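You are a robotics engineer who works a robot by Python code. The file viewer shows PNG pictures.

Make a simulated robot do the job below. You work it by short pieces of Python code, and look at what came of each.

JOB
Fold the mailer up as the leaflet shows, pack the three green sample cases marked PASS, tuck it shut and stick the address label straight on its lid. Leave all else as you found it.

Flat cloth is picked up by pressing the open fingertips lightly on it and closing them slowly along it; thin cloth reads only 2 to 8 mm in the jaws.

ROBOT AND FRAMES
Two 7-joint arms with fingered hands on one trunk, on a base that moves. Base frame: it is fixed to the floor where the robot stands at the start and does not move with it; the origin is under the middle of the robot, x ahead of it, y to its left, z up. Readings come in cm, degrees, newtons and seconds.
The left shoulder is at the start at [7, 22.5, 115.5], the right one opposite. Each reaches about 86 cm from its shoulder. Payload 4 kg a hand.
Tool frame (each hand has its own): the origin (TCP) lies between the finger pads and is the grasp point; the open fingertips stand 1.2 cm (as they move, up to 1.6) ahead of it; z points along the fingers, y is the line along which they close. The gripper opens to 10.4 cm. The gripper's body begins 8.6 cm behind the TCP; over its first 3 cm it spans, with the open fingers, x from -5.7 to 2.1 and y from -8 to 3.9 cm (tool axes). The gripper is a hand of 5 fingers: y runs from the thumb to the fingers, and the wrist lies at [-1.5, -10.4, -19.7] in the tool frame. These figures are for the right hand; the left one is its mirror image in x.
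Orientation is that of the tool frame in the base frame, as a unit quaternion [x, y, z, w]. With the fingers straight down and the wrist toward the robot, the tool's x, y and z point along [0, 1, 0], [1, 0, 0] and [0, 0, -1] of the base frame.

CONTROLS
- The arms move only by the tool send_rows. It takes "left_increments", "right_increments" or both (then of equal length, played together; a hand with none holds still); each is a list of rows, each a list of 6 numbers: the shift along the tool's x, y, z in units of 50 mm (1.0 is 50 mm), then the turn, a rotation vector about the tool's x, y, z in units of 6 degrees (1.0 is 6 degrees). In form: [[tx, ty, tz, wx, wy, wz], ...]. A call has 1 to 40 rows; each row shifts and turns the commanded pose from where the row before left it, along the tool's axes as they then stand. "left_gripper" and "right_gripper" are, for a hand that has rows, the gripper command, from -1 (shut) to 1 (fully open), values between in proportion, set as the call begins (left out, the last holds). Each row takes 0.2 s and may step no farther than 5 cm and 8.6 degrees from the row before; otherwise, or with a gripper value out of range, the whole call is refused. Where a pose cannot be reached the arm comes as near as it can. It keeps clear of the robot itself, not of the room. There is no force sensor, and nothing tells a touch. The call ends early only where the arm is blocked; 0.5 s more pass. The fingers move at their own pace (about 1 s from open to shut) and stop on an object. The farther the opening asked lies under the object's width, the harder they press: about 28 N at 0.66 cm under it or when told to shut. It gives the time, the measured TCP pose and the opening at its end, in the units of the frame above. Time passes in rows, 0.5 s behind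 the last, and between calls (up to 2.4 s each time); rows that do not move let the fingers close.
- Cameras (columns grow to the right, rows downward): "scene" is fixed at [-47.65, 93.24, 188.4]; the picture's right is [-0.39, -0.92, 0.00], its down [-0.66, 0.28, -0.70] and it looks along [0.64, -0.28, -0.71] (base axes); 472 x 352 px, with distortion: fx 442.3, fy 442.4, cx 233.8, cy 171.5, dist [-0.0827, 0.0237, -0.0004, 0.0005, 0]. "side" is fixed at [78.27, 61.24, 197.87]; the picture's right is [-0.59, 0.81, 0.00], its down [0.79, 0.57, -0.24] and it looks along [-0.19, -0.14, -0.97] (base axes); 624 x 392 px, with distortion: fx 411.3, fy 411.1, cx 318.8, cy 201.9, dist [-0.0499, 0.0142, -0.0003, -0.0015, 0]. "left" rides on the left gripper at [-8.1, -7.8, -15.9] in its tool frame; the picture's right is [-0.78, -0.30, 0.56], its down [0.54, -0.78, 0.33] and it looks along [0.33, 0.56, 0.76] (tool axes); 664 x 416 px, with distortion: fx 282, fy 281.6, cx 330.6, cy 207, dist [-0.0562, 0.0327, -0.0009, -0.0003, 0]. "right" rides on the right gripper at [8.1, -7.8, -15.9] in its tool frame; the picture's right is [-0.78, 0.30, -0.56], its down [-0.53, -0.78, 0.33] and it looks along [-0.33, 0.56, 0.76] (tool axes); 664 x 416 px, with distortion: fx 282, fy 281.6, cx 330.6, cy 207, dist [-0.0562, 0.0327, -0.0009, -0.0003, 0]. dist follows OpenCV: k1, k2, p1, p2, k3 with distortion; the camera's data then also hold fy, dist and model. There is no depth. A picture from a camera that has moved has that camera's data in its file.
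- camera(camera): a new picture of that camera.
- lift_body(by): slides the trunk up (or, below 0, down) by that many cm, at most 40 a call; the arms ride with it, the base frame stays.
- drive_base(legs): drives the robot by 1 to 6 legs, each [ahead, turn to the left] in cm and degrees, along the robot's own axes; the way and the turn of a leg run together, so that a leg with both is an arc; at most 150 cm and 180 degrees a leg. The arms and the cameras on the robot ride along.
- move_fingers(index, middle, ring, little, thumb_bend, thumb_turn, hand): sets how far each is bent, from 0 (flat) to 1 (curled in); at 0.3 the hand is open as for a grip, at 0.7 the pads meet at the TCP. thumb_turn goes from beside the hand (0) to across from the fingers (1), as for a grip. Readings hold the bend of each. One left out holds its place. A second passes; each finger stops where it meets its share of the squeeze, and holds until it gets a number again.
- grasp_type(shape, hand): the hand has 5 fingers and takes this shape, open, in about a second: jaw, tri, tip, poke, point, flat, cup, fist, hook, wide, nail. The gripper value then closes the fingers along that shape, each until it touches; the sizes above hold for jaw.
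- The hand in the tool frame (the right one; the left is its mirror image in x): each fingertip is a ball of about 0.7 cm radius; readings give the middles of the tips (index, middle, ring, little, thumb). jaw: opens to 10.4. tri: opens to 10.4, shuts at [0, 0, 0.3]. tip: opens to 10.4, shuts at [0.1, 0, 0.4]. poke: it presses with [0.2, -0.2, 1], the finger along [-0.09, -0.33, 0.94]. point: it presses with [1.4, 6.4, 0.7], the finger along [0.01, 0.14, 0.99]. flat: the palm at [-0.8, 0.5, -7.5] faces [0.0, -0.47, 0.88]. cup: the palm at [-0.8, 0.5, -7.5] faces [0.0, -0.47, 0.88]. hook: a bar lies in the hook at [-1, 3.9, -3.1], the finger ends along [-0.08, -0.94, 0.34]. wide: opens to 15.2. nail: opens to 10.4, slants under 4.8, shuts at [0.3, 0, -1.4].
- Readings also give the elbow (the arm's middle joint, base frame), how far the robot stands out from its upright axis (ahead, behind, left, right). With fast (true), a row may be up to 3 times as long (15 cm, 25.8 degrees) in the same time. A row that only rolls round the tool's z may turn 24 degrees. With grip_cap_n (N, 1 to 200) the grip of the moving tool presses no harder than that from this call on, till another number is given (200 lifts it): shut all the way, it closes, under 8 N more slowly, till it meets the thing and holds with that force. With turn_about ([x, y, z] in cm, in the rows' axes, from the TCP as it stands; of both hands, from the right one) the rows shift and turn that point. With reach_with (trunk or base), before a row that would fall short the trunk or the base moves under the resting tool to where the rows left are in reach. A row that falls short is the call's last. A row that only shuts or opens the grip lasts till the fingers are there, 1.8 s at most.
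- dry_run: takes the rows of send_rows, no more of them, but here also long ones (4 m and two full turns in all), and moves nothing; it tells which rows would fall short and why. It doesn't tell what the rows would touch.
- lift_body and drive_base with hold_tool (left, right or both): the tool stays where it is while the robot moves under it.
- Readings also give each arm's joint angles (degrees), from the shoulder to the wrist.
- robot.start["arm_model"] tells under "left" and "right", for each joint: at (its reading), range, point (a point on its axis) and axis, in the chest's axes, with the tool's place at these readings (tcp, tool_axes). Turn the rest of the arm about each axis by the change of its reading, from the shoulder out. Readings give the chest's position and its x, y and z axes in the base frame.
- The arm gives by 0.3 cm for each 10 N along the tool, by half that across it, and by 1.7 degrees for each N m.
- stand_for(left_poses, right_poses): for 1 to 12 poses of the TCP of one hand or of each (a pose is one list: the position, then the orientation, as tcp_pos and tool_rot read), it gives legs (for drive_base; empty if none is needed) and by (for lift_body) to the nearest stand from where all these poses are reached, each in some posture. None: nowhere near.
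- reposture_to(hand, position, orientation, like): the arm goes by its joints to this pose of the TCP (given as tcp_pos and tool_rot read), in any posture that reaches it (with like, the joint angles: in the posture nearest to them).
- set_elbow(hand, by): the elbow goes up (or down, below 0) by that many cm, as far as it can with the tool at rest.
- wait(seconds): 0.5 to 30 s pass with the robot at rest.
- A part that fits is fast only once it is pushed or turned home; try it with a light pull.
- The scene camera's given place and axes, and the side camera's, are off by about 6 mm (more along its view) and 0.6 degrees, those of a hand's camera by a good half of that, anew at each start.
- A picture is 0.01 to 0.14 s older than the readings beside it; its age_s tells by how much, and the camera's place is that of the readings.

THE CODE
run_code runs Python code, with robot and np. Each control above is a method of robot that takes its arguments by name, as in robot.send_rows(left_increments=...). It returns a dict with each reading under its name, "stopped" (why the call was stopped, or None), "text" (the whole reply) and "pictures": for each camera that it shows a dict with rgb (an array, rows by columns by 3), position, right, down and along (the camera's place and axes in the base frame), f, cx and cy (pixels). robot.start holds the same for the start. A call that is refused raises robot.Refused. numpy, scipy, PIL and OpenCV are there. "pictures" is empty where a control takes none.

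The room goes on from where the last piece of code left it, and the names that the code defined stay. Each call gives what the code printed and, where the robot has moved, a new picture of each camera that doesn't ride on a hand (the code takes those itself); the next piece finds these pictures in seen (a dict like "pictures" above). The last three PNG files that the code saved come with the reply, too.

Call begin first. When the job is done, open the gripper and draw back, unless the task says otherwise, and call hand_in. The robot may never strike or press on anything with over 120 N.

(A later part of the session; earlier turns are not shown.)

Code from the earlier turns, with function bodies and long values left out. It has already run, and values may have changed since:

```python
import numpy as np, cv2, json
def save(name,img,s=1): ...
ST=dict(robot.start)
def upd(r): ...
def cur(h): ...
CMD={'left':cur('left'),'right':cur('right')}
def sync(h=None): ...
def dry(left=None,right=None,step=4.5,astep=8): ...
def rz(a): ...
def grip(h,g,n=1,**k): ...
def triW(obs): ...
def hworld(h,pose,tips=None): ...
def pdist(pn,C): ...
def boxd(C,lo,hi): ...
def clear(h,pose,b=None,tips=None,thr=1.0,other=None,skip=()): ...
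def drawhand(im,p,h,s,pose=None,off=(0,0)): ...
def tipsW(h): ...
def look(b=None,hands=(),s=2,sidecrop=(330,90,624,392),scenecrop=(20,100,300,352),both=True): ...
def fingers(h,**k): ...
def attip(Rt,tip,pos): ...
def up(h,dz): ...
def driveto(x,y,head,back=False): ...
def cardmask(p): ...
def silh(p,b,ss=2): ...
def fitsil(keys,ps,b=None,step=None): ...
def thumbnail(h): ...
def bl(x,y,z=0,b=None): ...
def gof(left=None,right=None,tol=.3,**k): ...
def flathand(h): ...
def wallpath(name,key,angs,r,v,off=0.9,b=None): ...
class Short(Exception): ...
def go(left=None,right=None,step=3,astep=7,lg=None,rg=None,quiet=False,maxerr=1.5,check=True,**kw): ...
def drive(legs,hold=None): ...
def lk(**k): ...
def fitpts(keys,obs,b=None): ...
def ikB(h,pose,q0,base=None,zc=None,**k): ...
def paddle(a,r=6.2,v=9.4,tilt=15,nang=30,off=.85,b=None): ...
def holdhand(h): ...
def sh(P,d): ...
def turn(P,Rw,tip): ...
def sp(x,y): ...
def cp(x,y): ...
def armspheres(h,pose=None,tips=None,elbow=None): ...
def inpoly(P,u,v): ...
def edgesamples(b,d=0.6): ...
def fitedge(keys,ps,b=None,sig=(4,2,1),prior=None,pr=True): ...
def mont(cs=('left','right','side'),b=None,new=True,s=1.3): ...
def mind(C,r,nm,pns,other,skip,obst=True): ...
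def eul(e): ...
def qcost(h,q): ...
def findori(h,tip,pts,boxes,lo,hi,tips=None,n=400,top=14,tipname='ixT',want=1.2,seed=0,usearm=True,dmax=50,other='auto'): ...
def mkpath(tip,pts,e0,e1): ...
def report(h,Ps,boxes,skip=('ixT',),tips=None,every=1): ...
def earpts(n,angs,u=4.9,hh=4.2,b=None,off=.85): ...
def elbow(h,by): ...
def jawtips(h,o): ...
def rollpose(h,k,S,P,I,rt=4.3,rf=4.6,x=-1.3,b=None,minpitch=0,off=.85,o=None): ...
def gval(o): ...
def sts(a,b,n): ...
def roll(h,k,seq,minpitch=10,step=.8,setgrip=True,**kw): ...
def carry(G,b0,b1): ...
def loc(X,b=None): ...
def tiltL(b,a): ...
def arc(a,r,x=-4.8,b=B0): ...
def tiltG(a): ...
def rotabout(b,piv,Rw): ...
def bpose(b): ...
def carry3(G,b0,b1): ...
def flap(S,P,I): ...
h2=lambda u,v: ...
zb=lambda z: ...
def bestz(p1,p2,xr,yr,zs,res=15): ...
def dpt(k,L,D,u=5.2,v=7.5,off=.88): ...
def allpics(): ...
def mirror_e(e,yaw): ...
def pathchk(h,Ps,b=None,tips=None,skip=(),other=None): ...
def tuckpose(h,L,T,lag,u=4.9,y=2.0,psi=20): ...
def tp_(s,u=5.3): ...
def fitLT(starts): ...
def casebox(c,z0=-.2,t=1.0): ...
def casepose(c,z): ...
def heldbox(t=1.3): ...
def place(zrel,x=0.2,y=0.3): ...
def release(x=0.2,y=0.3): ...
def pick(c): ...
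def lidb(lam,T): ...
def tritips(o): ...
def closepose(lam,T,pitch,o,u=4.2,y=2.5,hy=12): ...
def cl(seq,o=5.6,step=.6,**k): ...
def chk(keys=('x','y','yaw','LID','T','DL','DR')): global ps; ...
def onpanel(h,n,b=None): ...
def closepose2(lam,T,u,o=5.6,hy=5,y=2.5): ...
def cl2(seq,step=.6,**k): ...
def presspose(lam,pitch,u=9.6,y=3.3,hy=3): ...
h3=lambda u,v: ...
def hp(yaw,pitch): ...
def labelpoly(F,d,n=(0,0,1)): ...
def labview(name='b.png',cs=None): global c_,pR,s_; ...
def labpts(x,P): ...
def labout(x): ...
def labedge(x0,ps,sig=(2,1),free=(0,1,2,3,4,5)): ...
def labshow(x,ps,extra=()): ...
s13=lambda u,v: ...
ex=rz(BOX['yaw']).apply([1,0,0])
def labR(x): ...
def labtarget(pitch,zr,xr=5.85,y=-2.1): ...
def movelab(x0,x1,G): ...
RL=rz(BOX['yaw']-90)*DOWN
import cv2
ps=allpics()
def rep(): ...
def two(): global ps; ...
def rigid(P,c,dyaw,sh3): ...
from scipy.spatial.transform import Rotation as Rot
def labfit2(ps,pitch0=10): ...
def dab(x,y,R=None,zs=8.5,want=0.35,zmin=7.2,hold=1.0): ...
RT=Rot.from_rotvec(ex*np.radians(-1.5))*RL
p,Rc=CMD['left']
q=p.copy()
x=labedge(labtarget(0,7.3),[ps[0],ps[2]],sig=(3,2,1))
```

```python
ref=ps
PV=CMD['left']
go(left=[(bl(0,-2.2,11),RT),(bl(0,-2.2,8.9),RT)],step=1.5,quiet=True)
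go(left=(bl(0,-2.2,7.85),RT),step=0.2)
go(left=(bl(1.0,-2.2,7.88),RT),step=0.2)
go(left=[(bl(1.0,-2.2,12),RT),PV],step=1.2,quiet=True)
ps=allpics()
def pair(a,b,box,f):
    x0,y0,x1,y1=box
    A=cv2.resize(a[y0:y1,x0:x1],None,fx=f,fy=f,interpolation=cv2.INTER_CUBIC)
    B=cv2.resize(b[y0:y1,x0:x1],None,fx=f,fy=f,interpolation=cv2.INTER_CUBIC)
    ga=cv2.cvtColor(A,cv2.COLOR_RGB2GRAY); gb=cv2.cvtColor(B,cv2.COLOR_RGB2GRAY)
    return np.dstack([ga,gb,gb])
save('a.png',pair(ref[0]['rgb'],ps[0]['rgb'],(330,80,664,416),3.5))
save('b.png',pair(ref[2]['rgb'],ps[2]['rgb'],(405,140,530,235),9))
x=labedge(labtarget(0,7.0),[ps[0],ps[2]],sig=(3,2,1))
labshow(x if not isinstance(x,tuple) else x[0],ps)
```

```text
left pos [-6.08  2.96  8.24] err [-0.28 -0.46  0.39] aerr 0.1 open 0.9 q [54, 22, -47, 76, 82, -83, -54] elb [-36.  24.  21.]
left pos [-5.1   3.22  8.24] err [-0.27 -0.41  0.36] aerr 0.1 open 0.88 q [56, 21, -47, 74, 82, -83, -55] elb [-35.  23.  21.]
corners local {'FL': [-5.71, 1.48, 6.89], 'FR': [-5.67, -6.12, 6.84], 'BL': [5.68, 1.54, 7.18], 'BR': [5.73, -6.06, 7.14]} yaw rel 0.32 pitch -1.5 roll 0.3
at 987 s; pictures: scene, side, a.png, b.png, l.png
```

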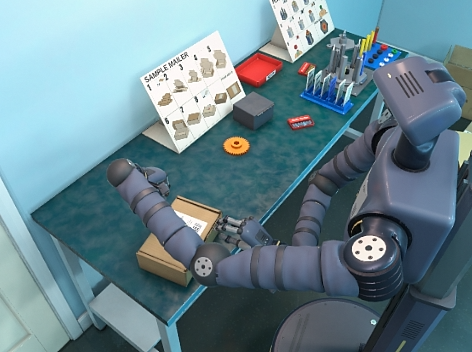

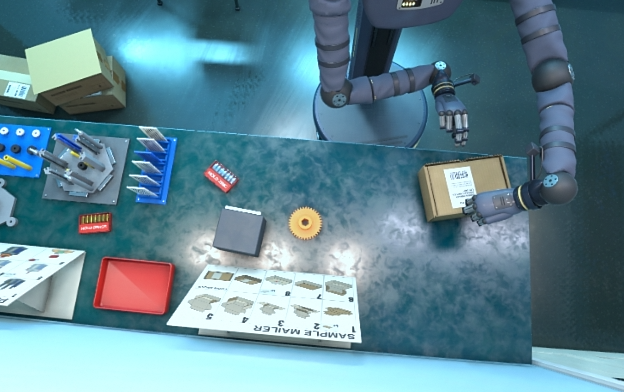

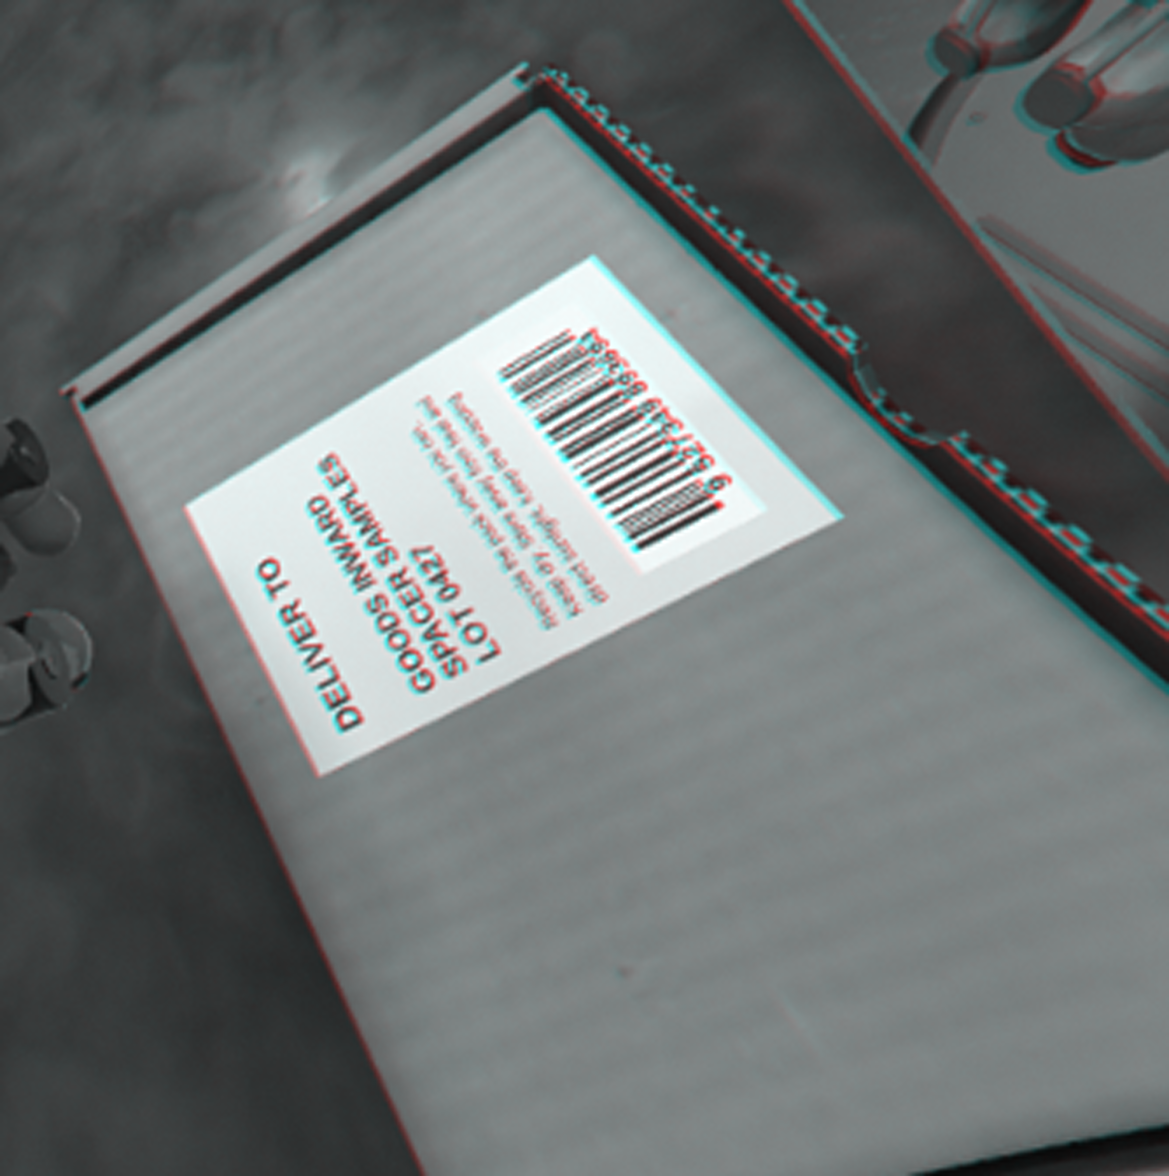

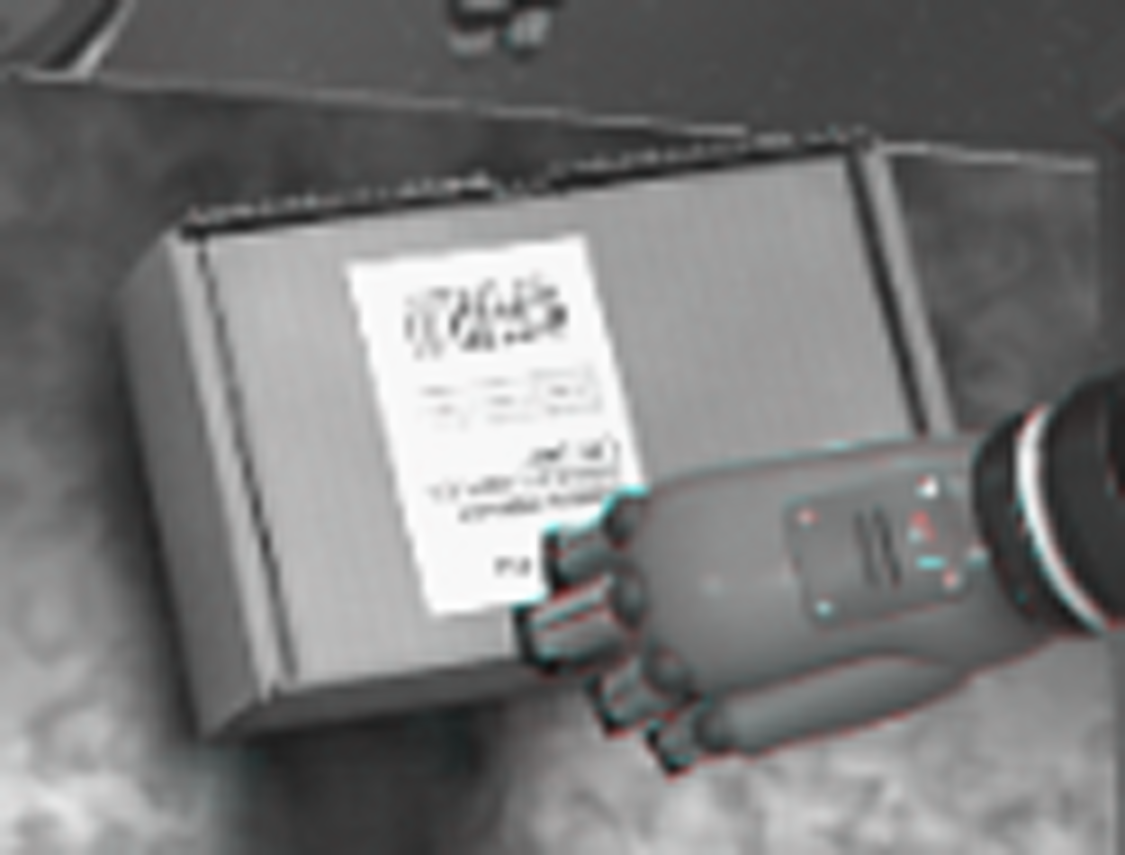

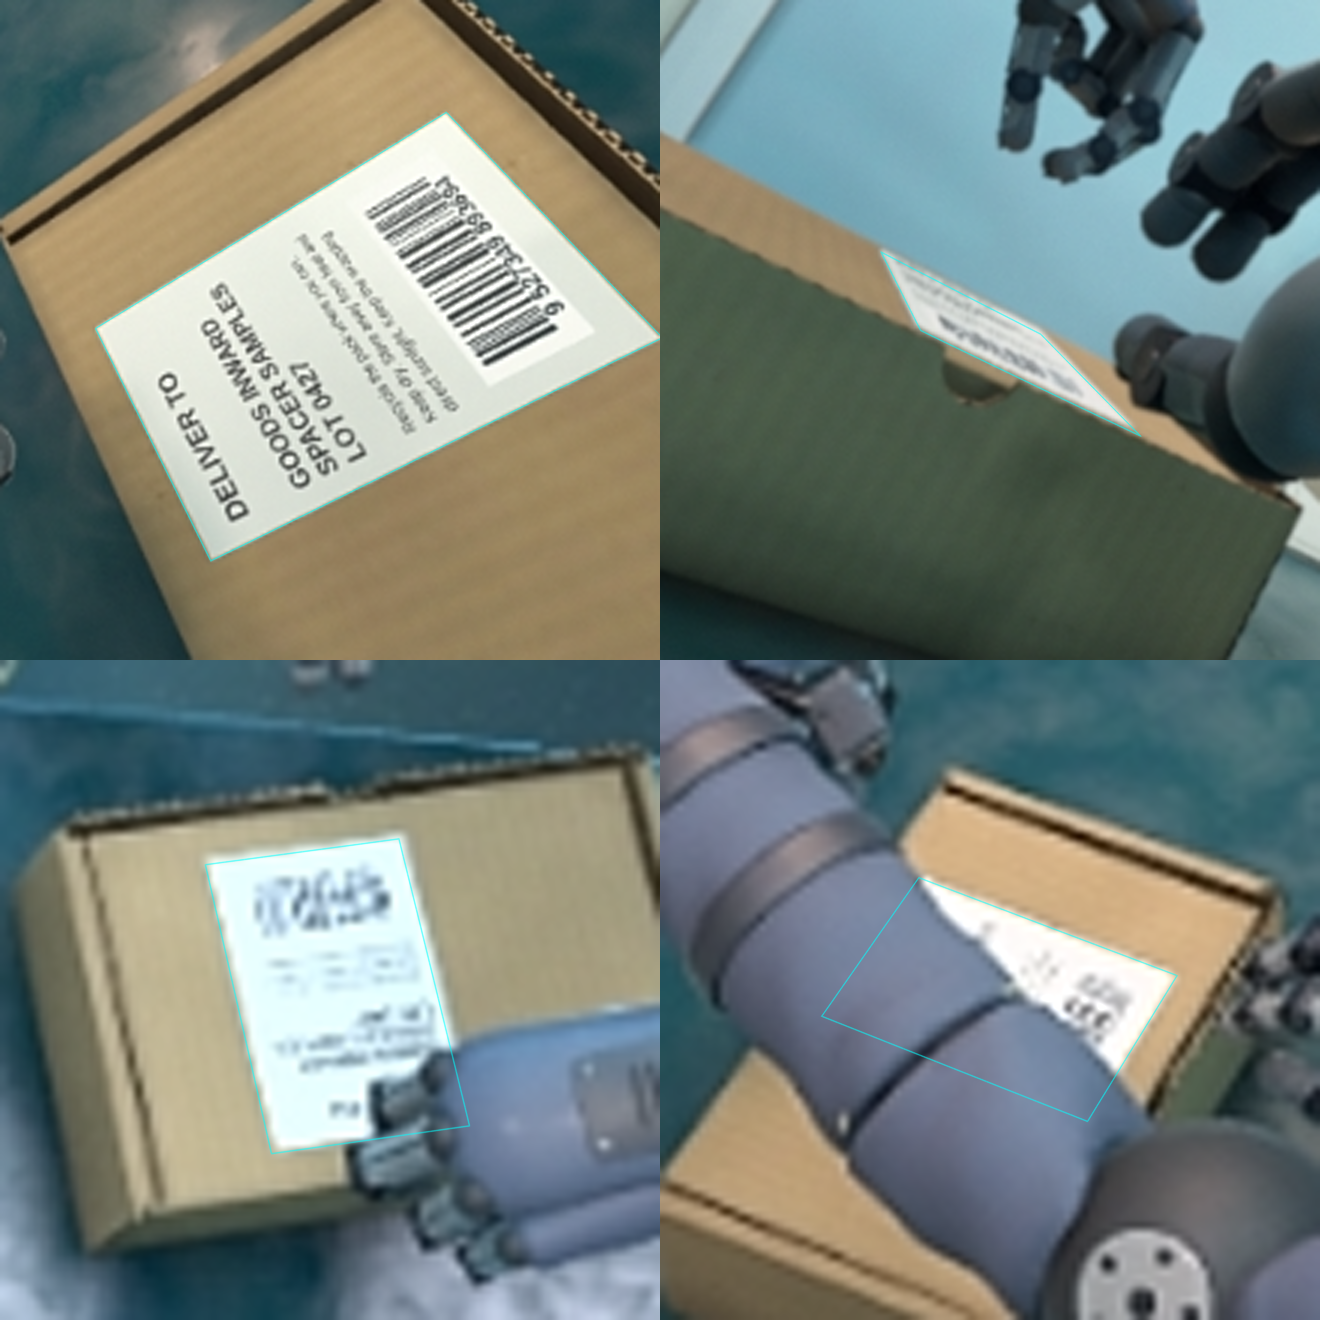

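```python
ref=ps
go(left=[(bl(0,-2.2,11),RT),(bl(0,-2.2,8.9),RT)],step=1.5,quiet=True)
go(left=(bl(0,-2.2,7.6),RT),step=0.2)
go(left=(bl(1.5,-2.2,7.65),RT),step=0.25)
mid=allpics()
go(left=[(bl(1.5,-2.2,12),RT),PV],step=1.2,quiet=True)
ps=allpics()
save('a.png',pair(ref[0]['rgb'],ps[0]['rgb'],(330,80,664,416),3.5))
save('b.png',pair(ref[2]['rgb'],ps[2]['rgb'],(405,140,530,235),9))
save('c.png',cv2.resize(mid[1]['rgb'][150:350,150:400],None,fx=4,fy=4,interpolation=cv2.INTER_CUBIC))
```

```text
left pos [-6.02  3.03  8.32] err [-0.23 -0.39  0.72] aerr 0.3 open 0.89 q [54, 22, -47, 76, 82, -82, -54] elb [-36.  24.  21.]
left pos [-4.72  3.26  8.26] err [-0.39 -0.48  0.61] aerr 0.3 open 1.12 q [56, 21, -47, 72, 82, -82, -56] elb [-35.  23.  21.]
at 995 s; pictures: scene, side, a.png, b.png, c.png
```

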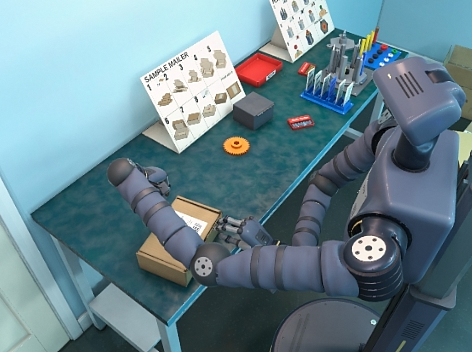

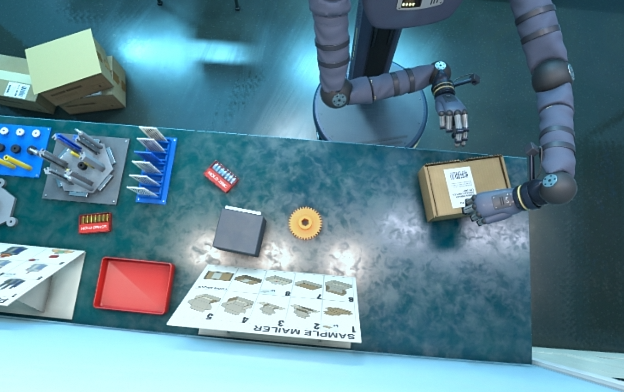

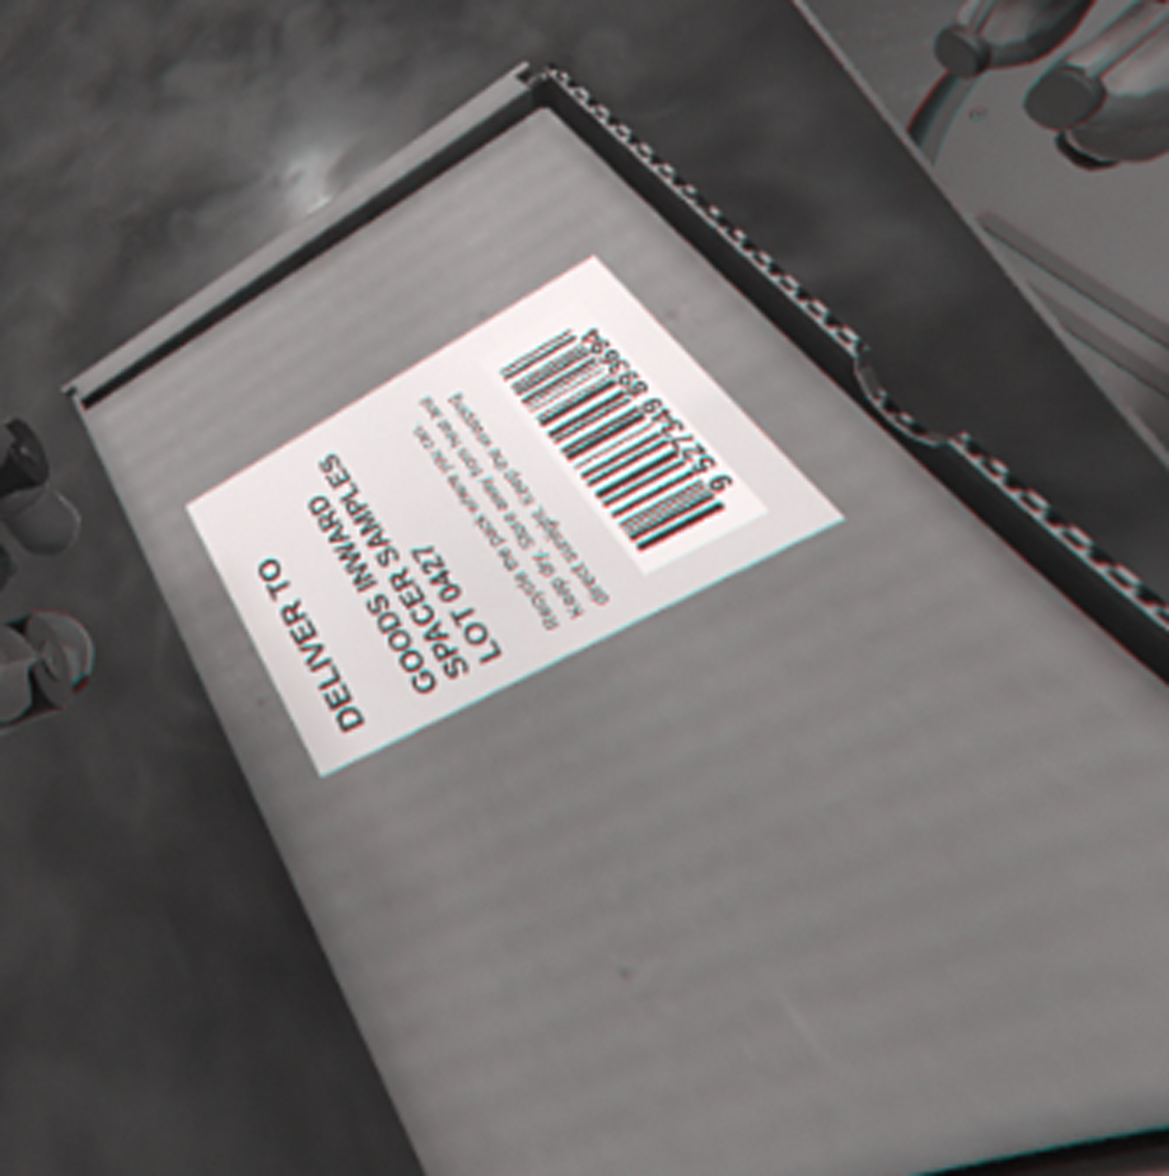

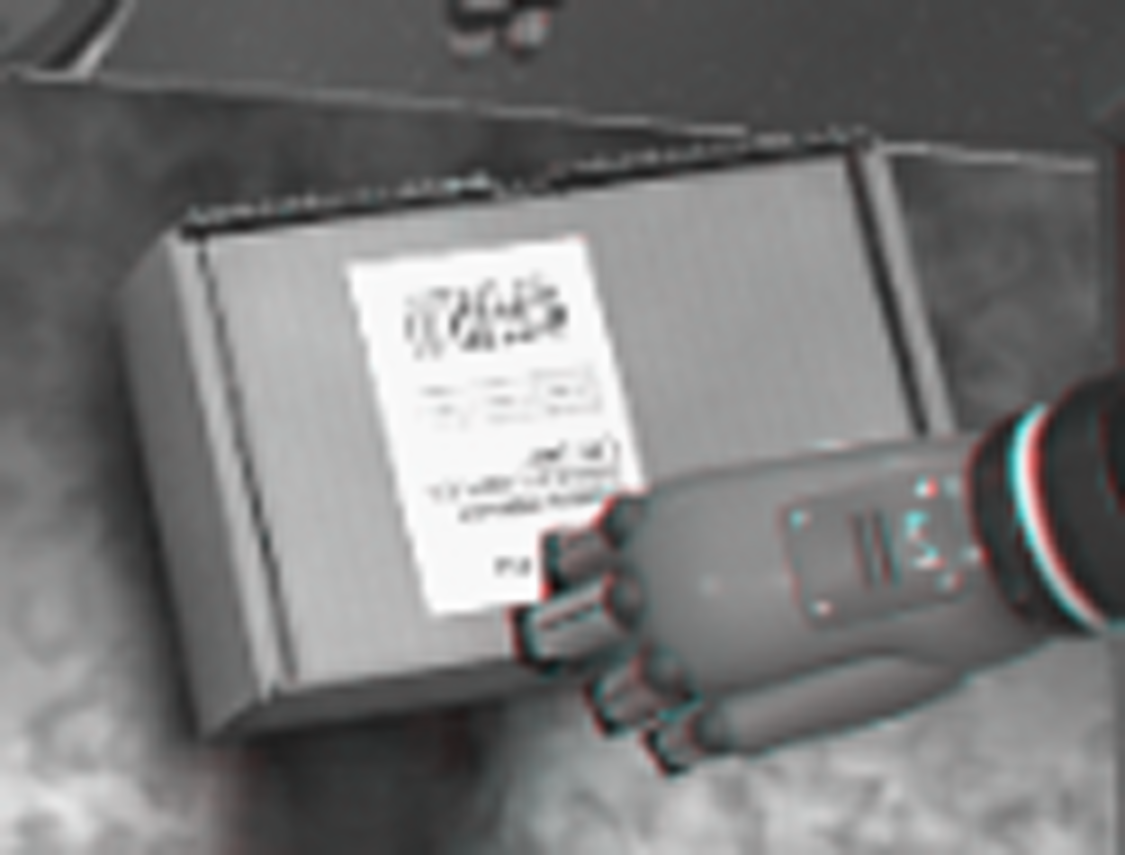

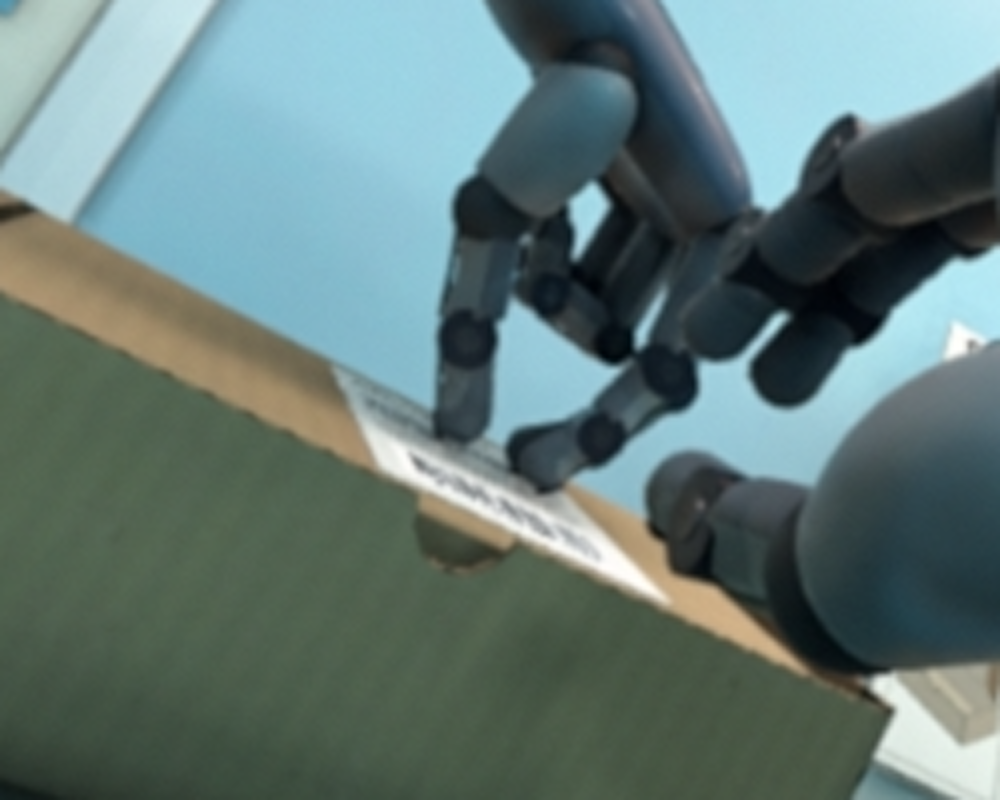

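```python
pr,Rr_=CMD['right']
pl,Rl=CMD['left']
print(pr,pl)
Rpath=[(pr-ex*3+np.array([0,0,3.]),Rr_),(pr-ex*3+np.array([0,-12,14.]),Rr_)]
print(dry(right=Rpath) if False else '')
go(right=Rpath,step=2.5)
go(left=[(pl+np.array([0,0,14.]),Rl),(pl+np.array([-14,10,17.]),Rl)],step=2.5)
grip('right',1.0,n=4,grip_cap_n=200)
grip('left',1.0,n=4)
print(ST['left_opening'],ST['right_opening'])
ps=allpics()
save('a.png',cv2.resize(ps[0]['rgb'],None,fx=2,fy=2,interpolation=cv2.INTER_CUBIC))
save('b.png',cv2.resize(ps[2]['rgb'],None,fx=2.4,fy=2.4,interpolation=cv2.INTER_CUBIC))
st=robot.start['pictures']['side']['rgb']
save('c.png',cv2.resize(st,None,fx=2.4,fy=2.4,interpolation=cv2.INTER_CUBIC))
```

```text
[-17.64   1.38  10.32] [ 2.01  5.17 14.  ]

right hand would fall short: row 6, 7, 8, 9 (row 6: the arm would meet the robot's body; short by 0.4 cm and 0.0 degrees; the last pose is in reach with the trunk moved by 10.0 cm; with reach_with the robot looks for a place from which the rows are in reach)
right fingertips at the last pose, as now bent (base frame): [[25.1, 57.0, 106.7], [26.2, 55.7, 106.6], [21.4, 49.7, 106.9], [21.8, 48.6, 106.9], [24.3, 55.7, 103.8]]
Traceback (most recent call last):
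  File "code195", line 6, in <module>
    go(right=Rpath,step=2.5)
    ~~^^^^^^^^^^^^^^^^^^^^^^
  File "code36", line 11, in go
    if 'every row is in reach' not in d['text']: print(d['text']); raise Short('dry run')
                                                                   ^^^^^^^^^^^^^^^^^^^^^^
Short: dry run
at 995 s; pictures: scene, side
```

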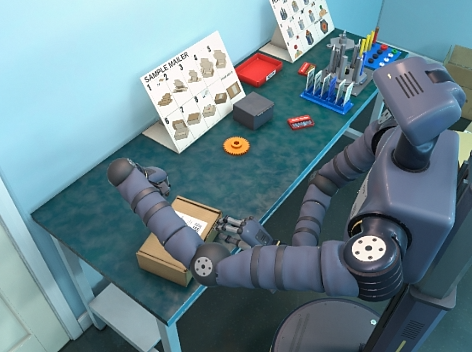

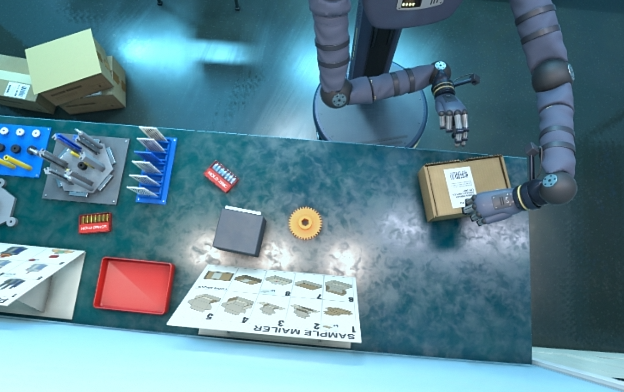

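```python
upd(robot.lift_body(by=16)); sync()
pr,Rr_=CMD['right']; pl,Rl=CMD['left']
print(pr,pl)
try:
    go(right=(pr+np.array([0,-16,0.]),rz(-10)*Rr_),step=2.5)
except Short as e: print('short R')
try:
    go(left=(pl+np.array([-16,14,2.]),rz(15)*Rl),step=2.5)
except Short as e: print('short L')
grip('right',1.0,n=4,grip_cap_n=200)
grip('left',1.0,n=4)
print(ST['left_opening'],ST['right_opening'],cur('left')[0],cur('right')[0])
ps=allpics()
save('a.png',cv2.resize(ps[0]['rgb'],None,fx=2,fy=2,interpolation=cv2.INTER_CUBIC))
save('b.png',cv2.resize(ps[2]['rgb'],None,fx=2.4,fy=2.4,interpolation=cv2.INTER_CUBIC))
st=robot.start['pictures']['side']['rgb']
save('c.png',cv2.resize(st,None,fx=2.4,fy=2.4,interpolation=cv2.INTER_CUBIC))
```

```text
[-17.81   1.34  26.16] [ 1.67  4.78 30.3 ]
right pos [-17.7  -14.74  26.34] err [ 0.11 -0.08  0.18] aerr 0.4 open 1.72 q [15, 25, -82, 119, -85, -98, 85] elb [-36. -47.  24.]
left pos [-14.25  18.62  32.37] err [ 0.08 -0.16  0.07] aerr 0.4 open 0.84 q [50, 48, -34, 95, 92, -88, -44] elb [-46.  34.  41.]
9.58 9.64 [-14.29  18.66  32.36] [-17.79 -14.68  26.28]
at 1009 s; pictures: scene, side, a.png, b.png, c.png
```

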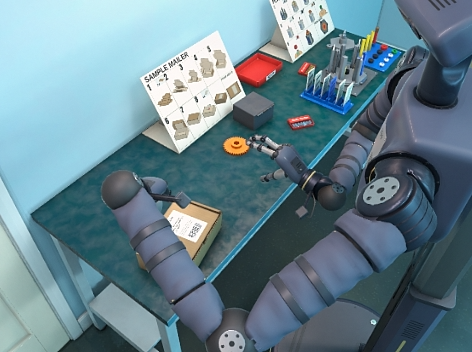

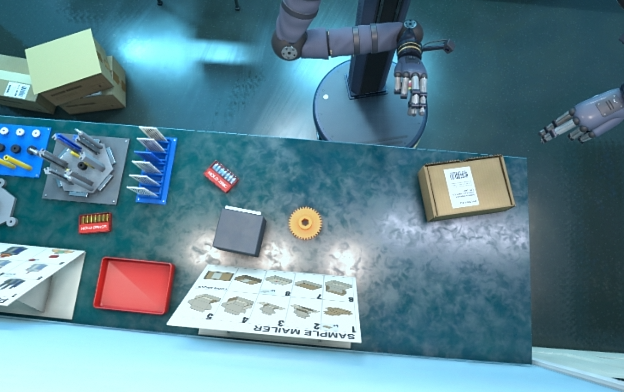

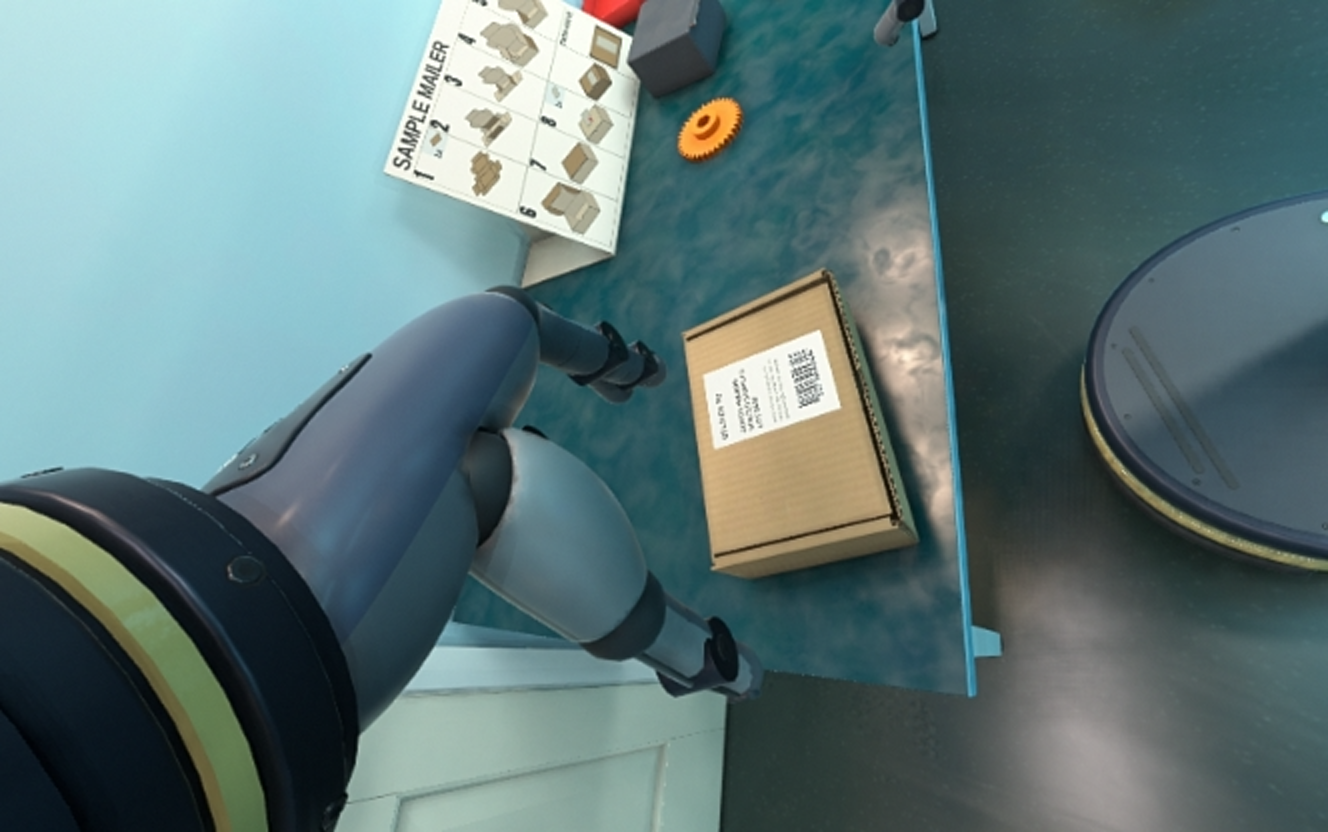

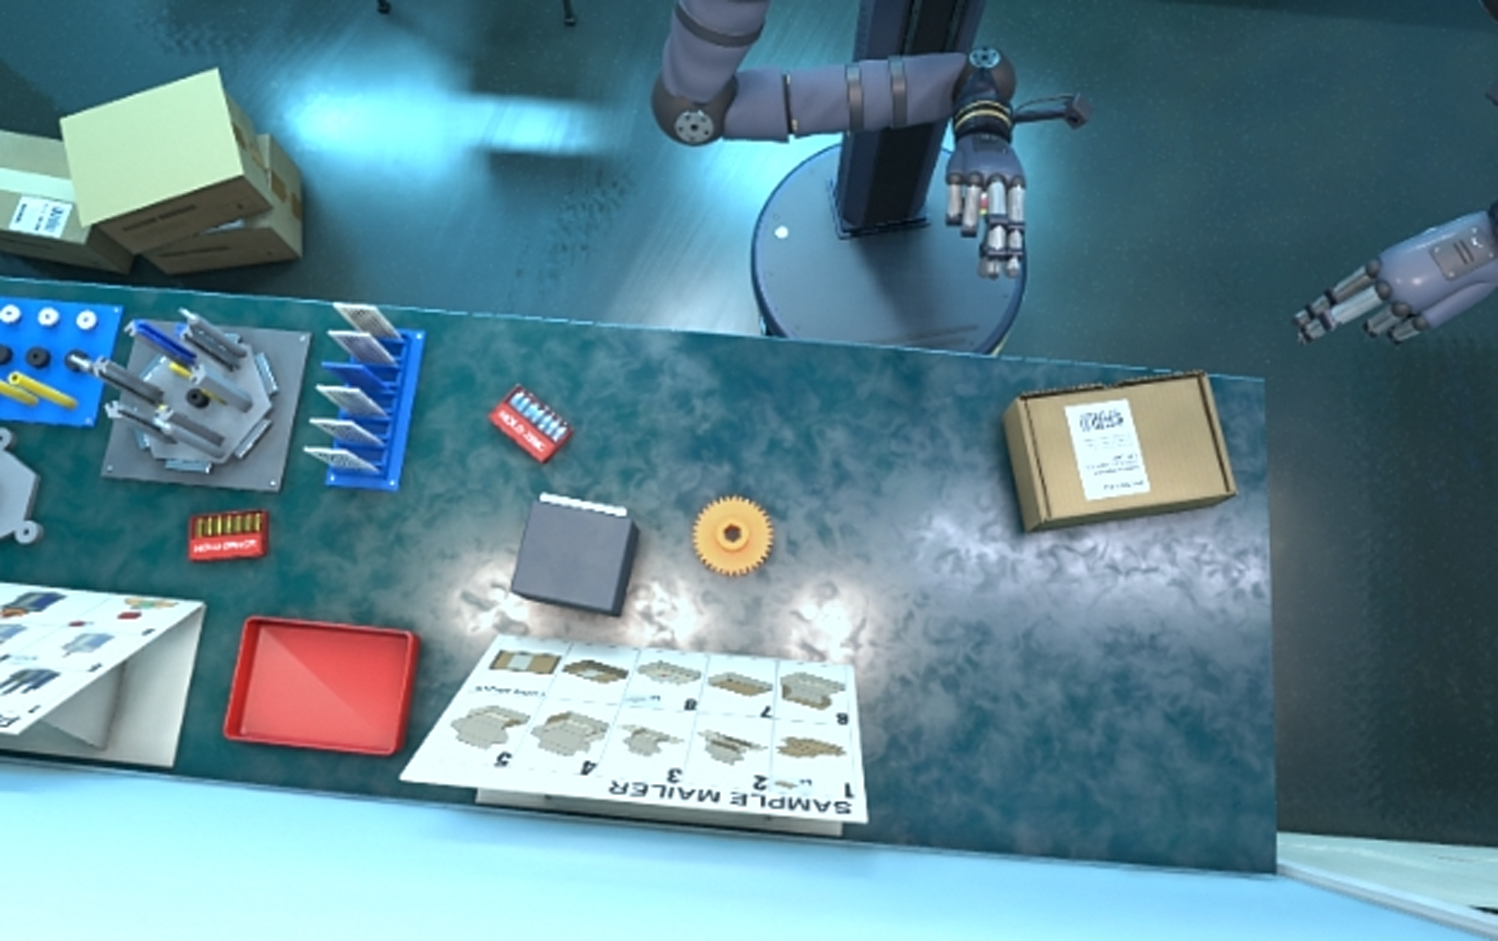

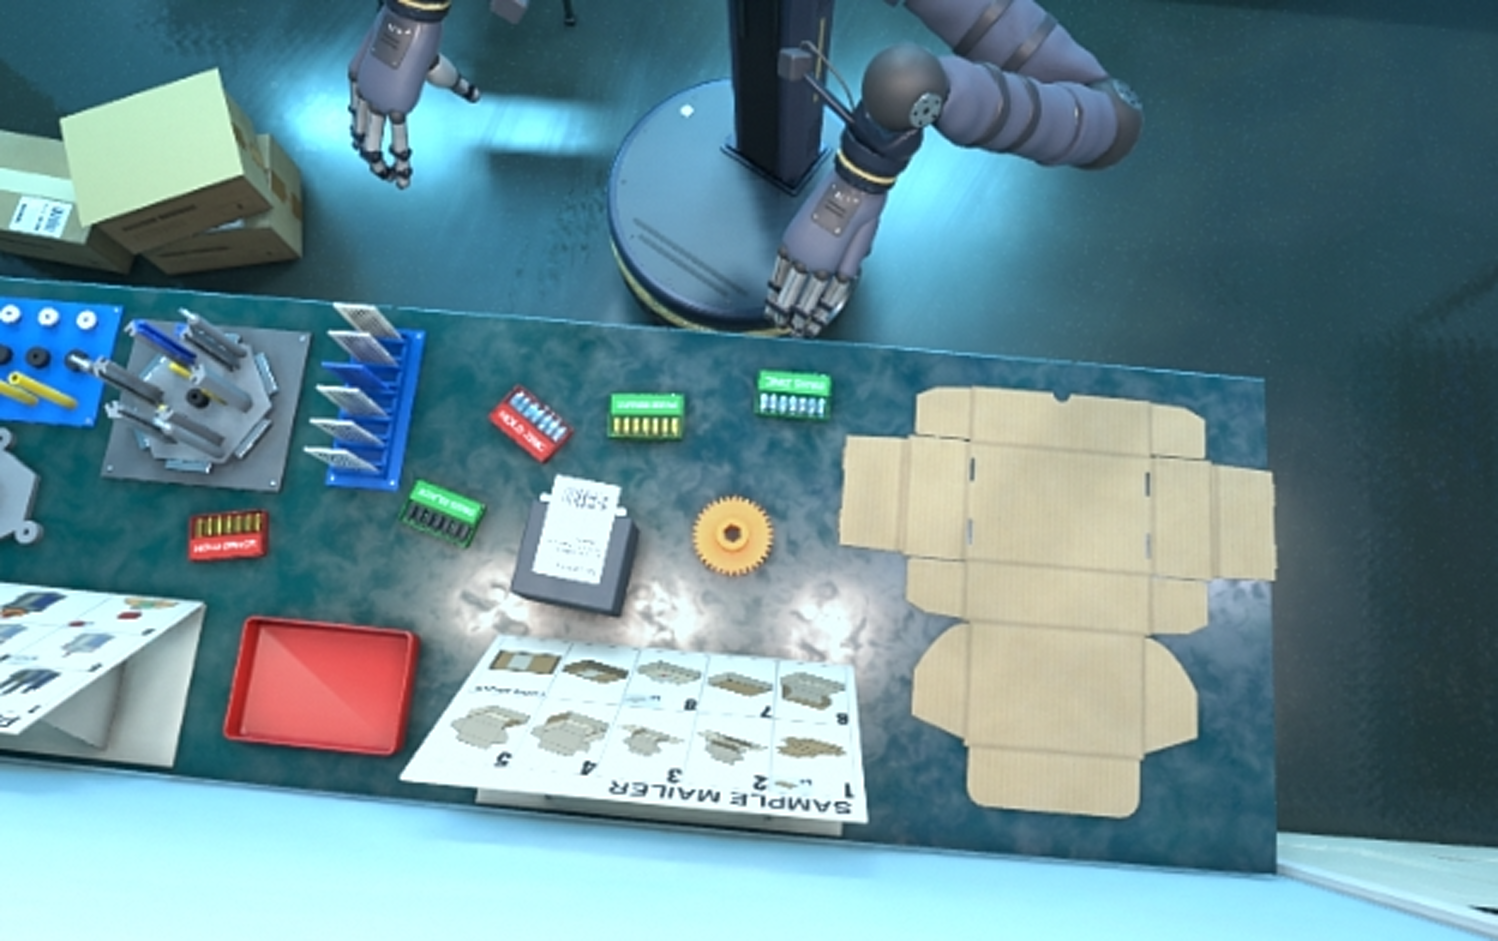

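```python
ref=ps
upd(robot.wait(seconds=8))
ps=allpics()
save('a.png',pair(ref[0]['rgb'],ps[0]['rgb'],(320,120,480,300),6))
save('b.png',pair(robot.start['pictures']['side']['rgb'],ps[2]['rgb'],(0,100,560,370),2.6))
x=labedge(labtarget(0,7.0),[ps[0],ps[2]],sig=(3,2,1))
labshow(x if not isinstance(x,tuple) else x[0],[ps[0],ps[2],ps[2],ps[3]])
```

```text
corners local {'FL': [-5.9, 1.57, 7.02], 'FR': [-5.84, -6.03, 6.98], 'BL': [5.49, 1.66, 7.28], 'BR': [5.55, -5.94, 7.23]} yaw rel 0.46 pitch -1.3 roll 0.3
at 1019 s; pictures: scene, side, a.png, b.png, l.png
```

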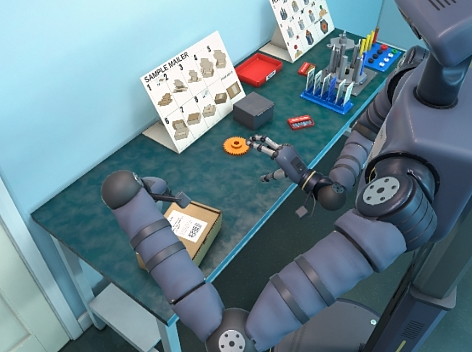

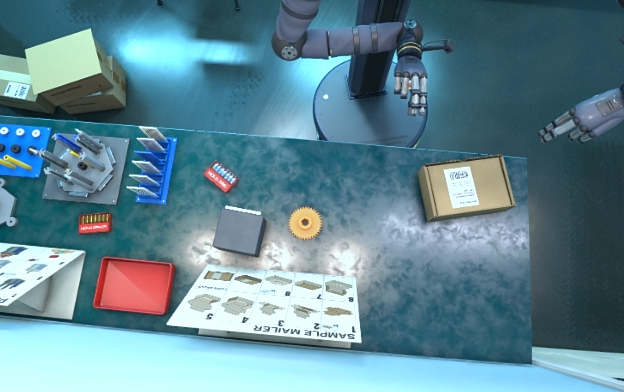

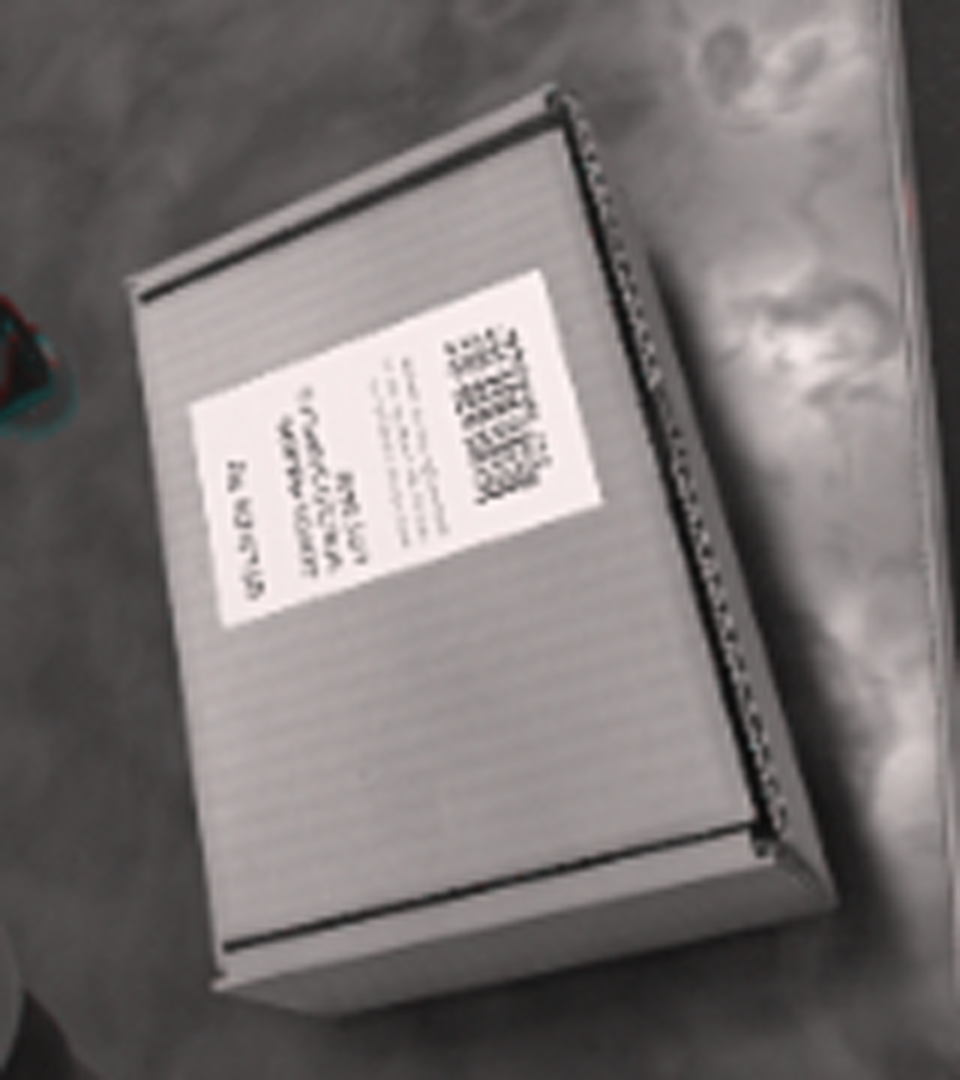

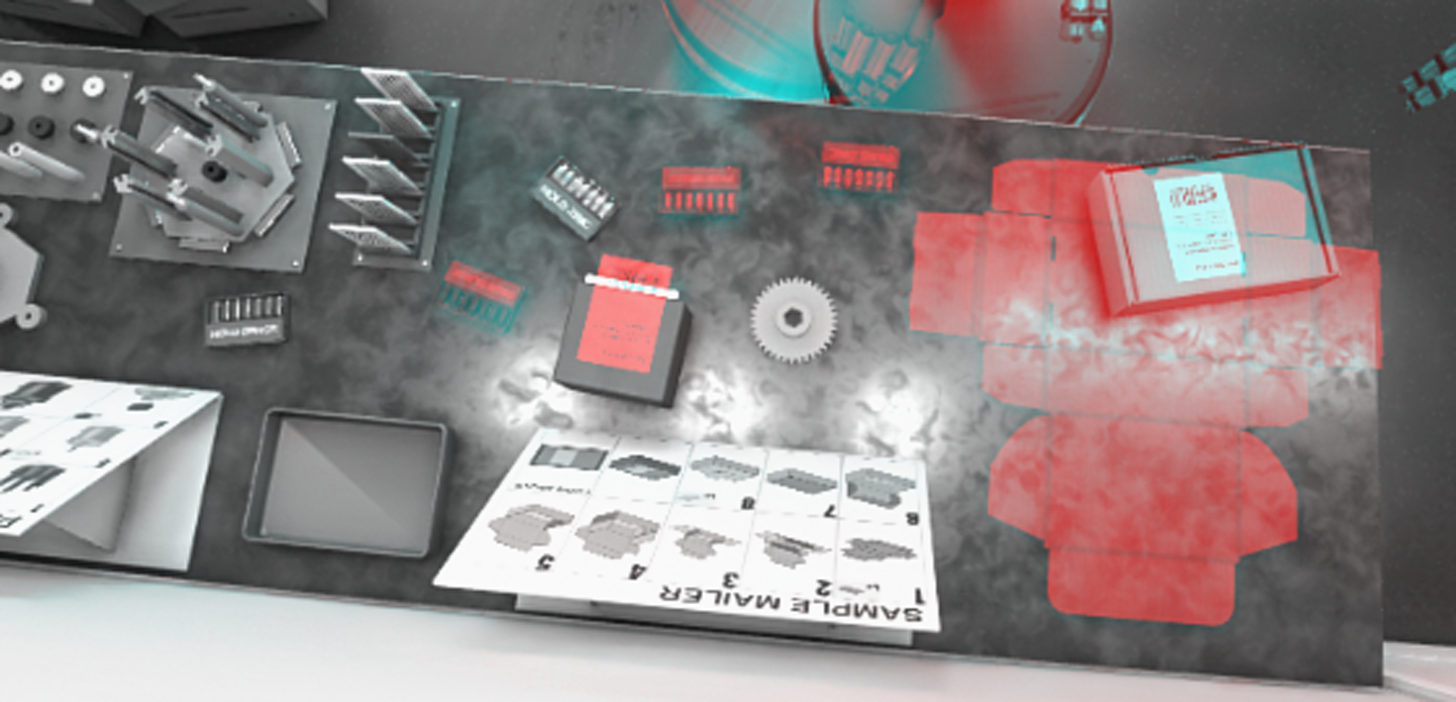

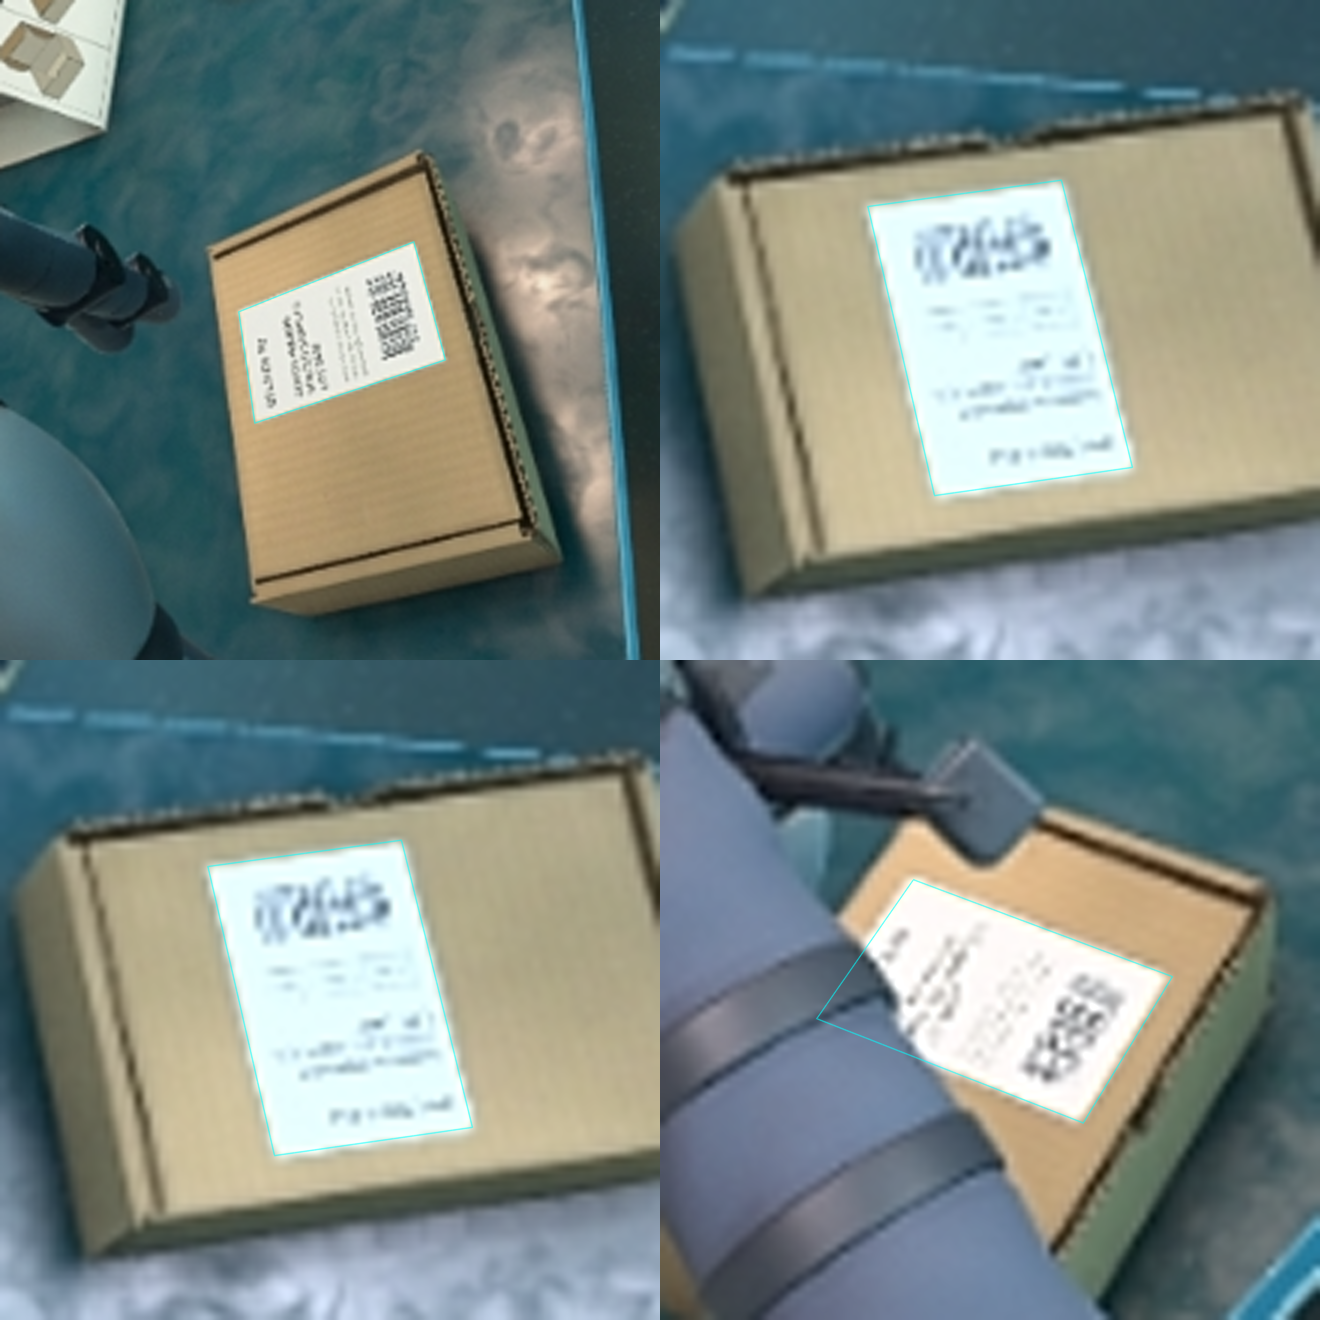

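Request:
hand_in()

```text
Handed in.
```

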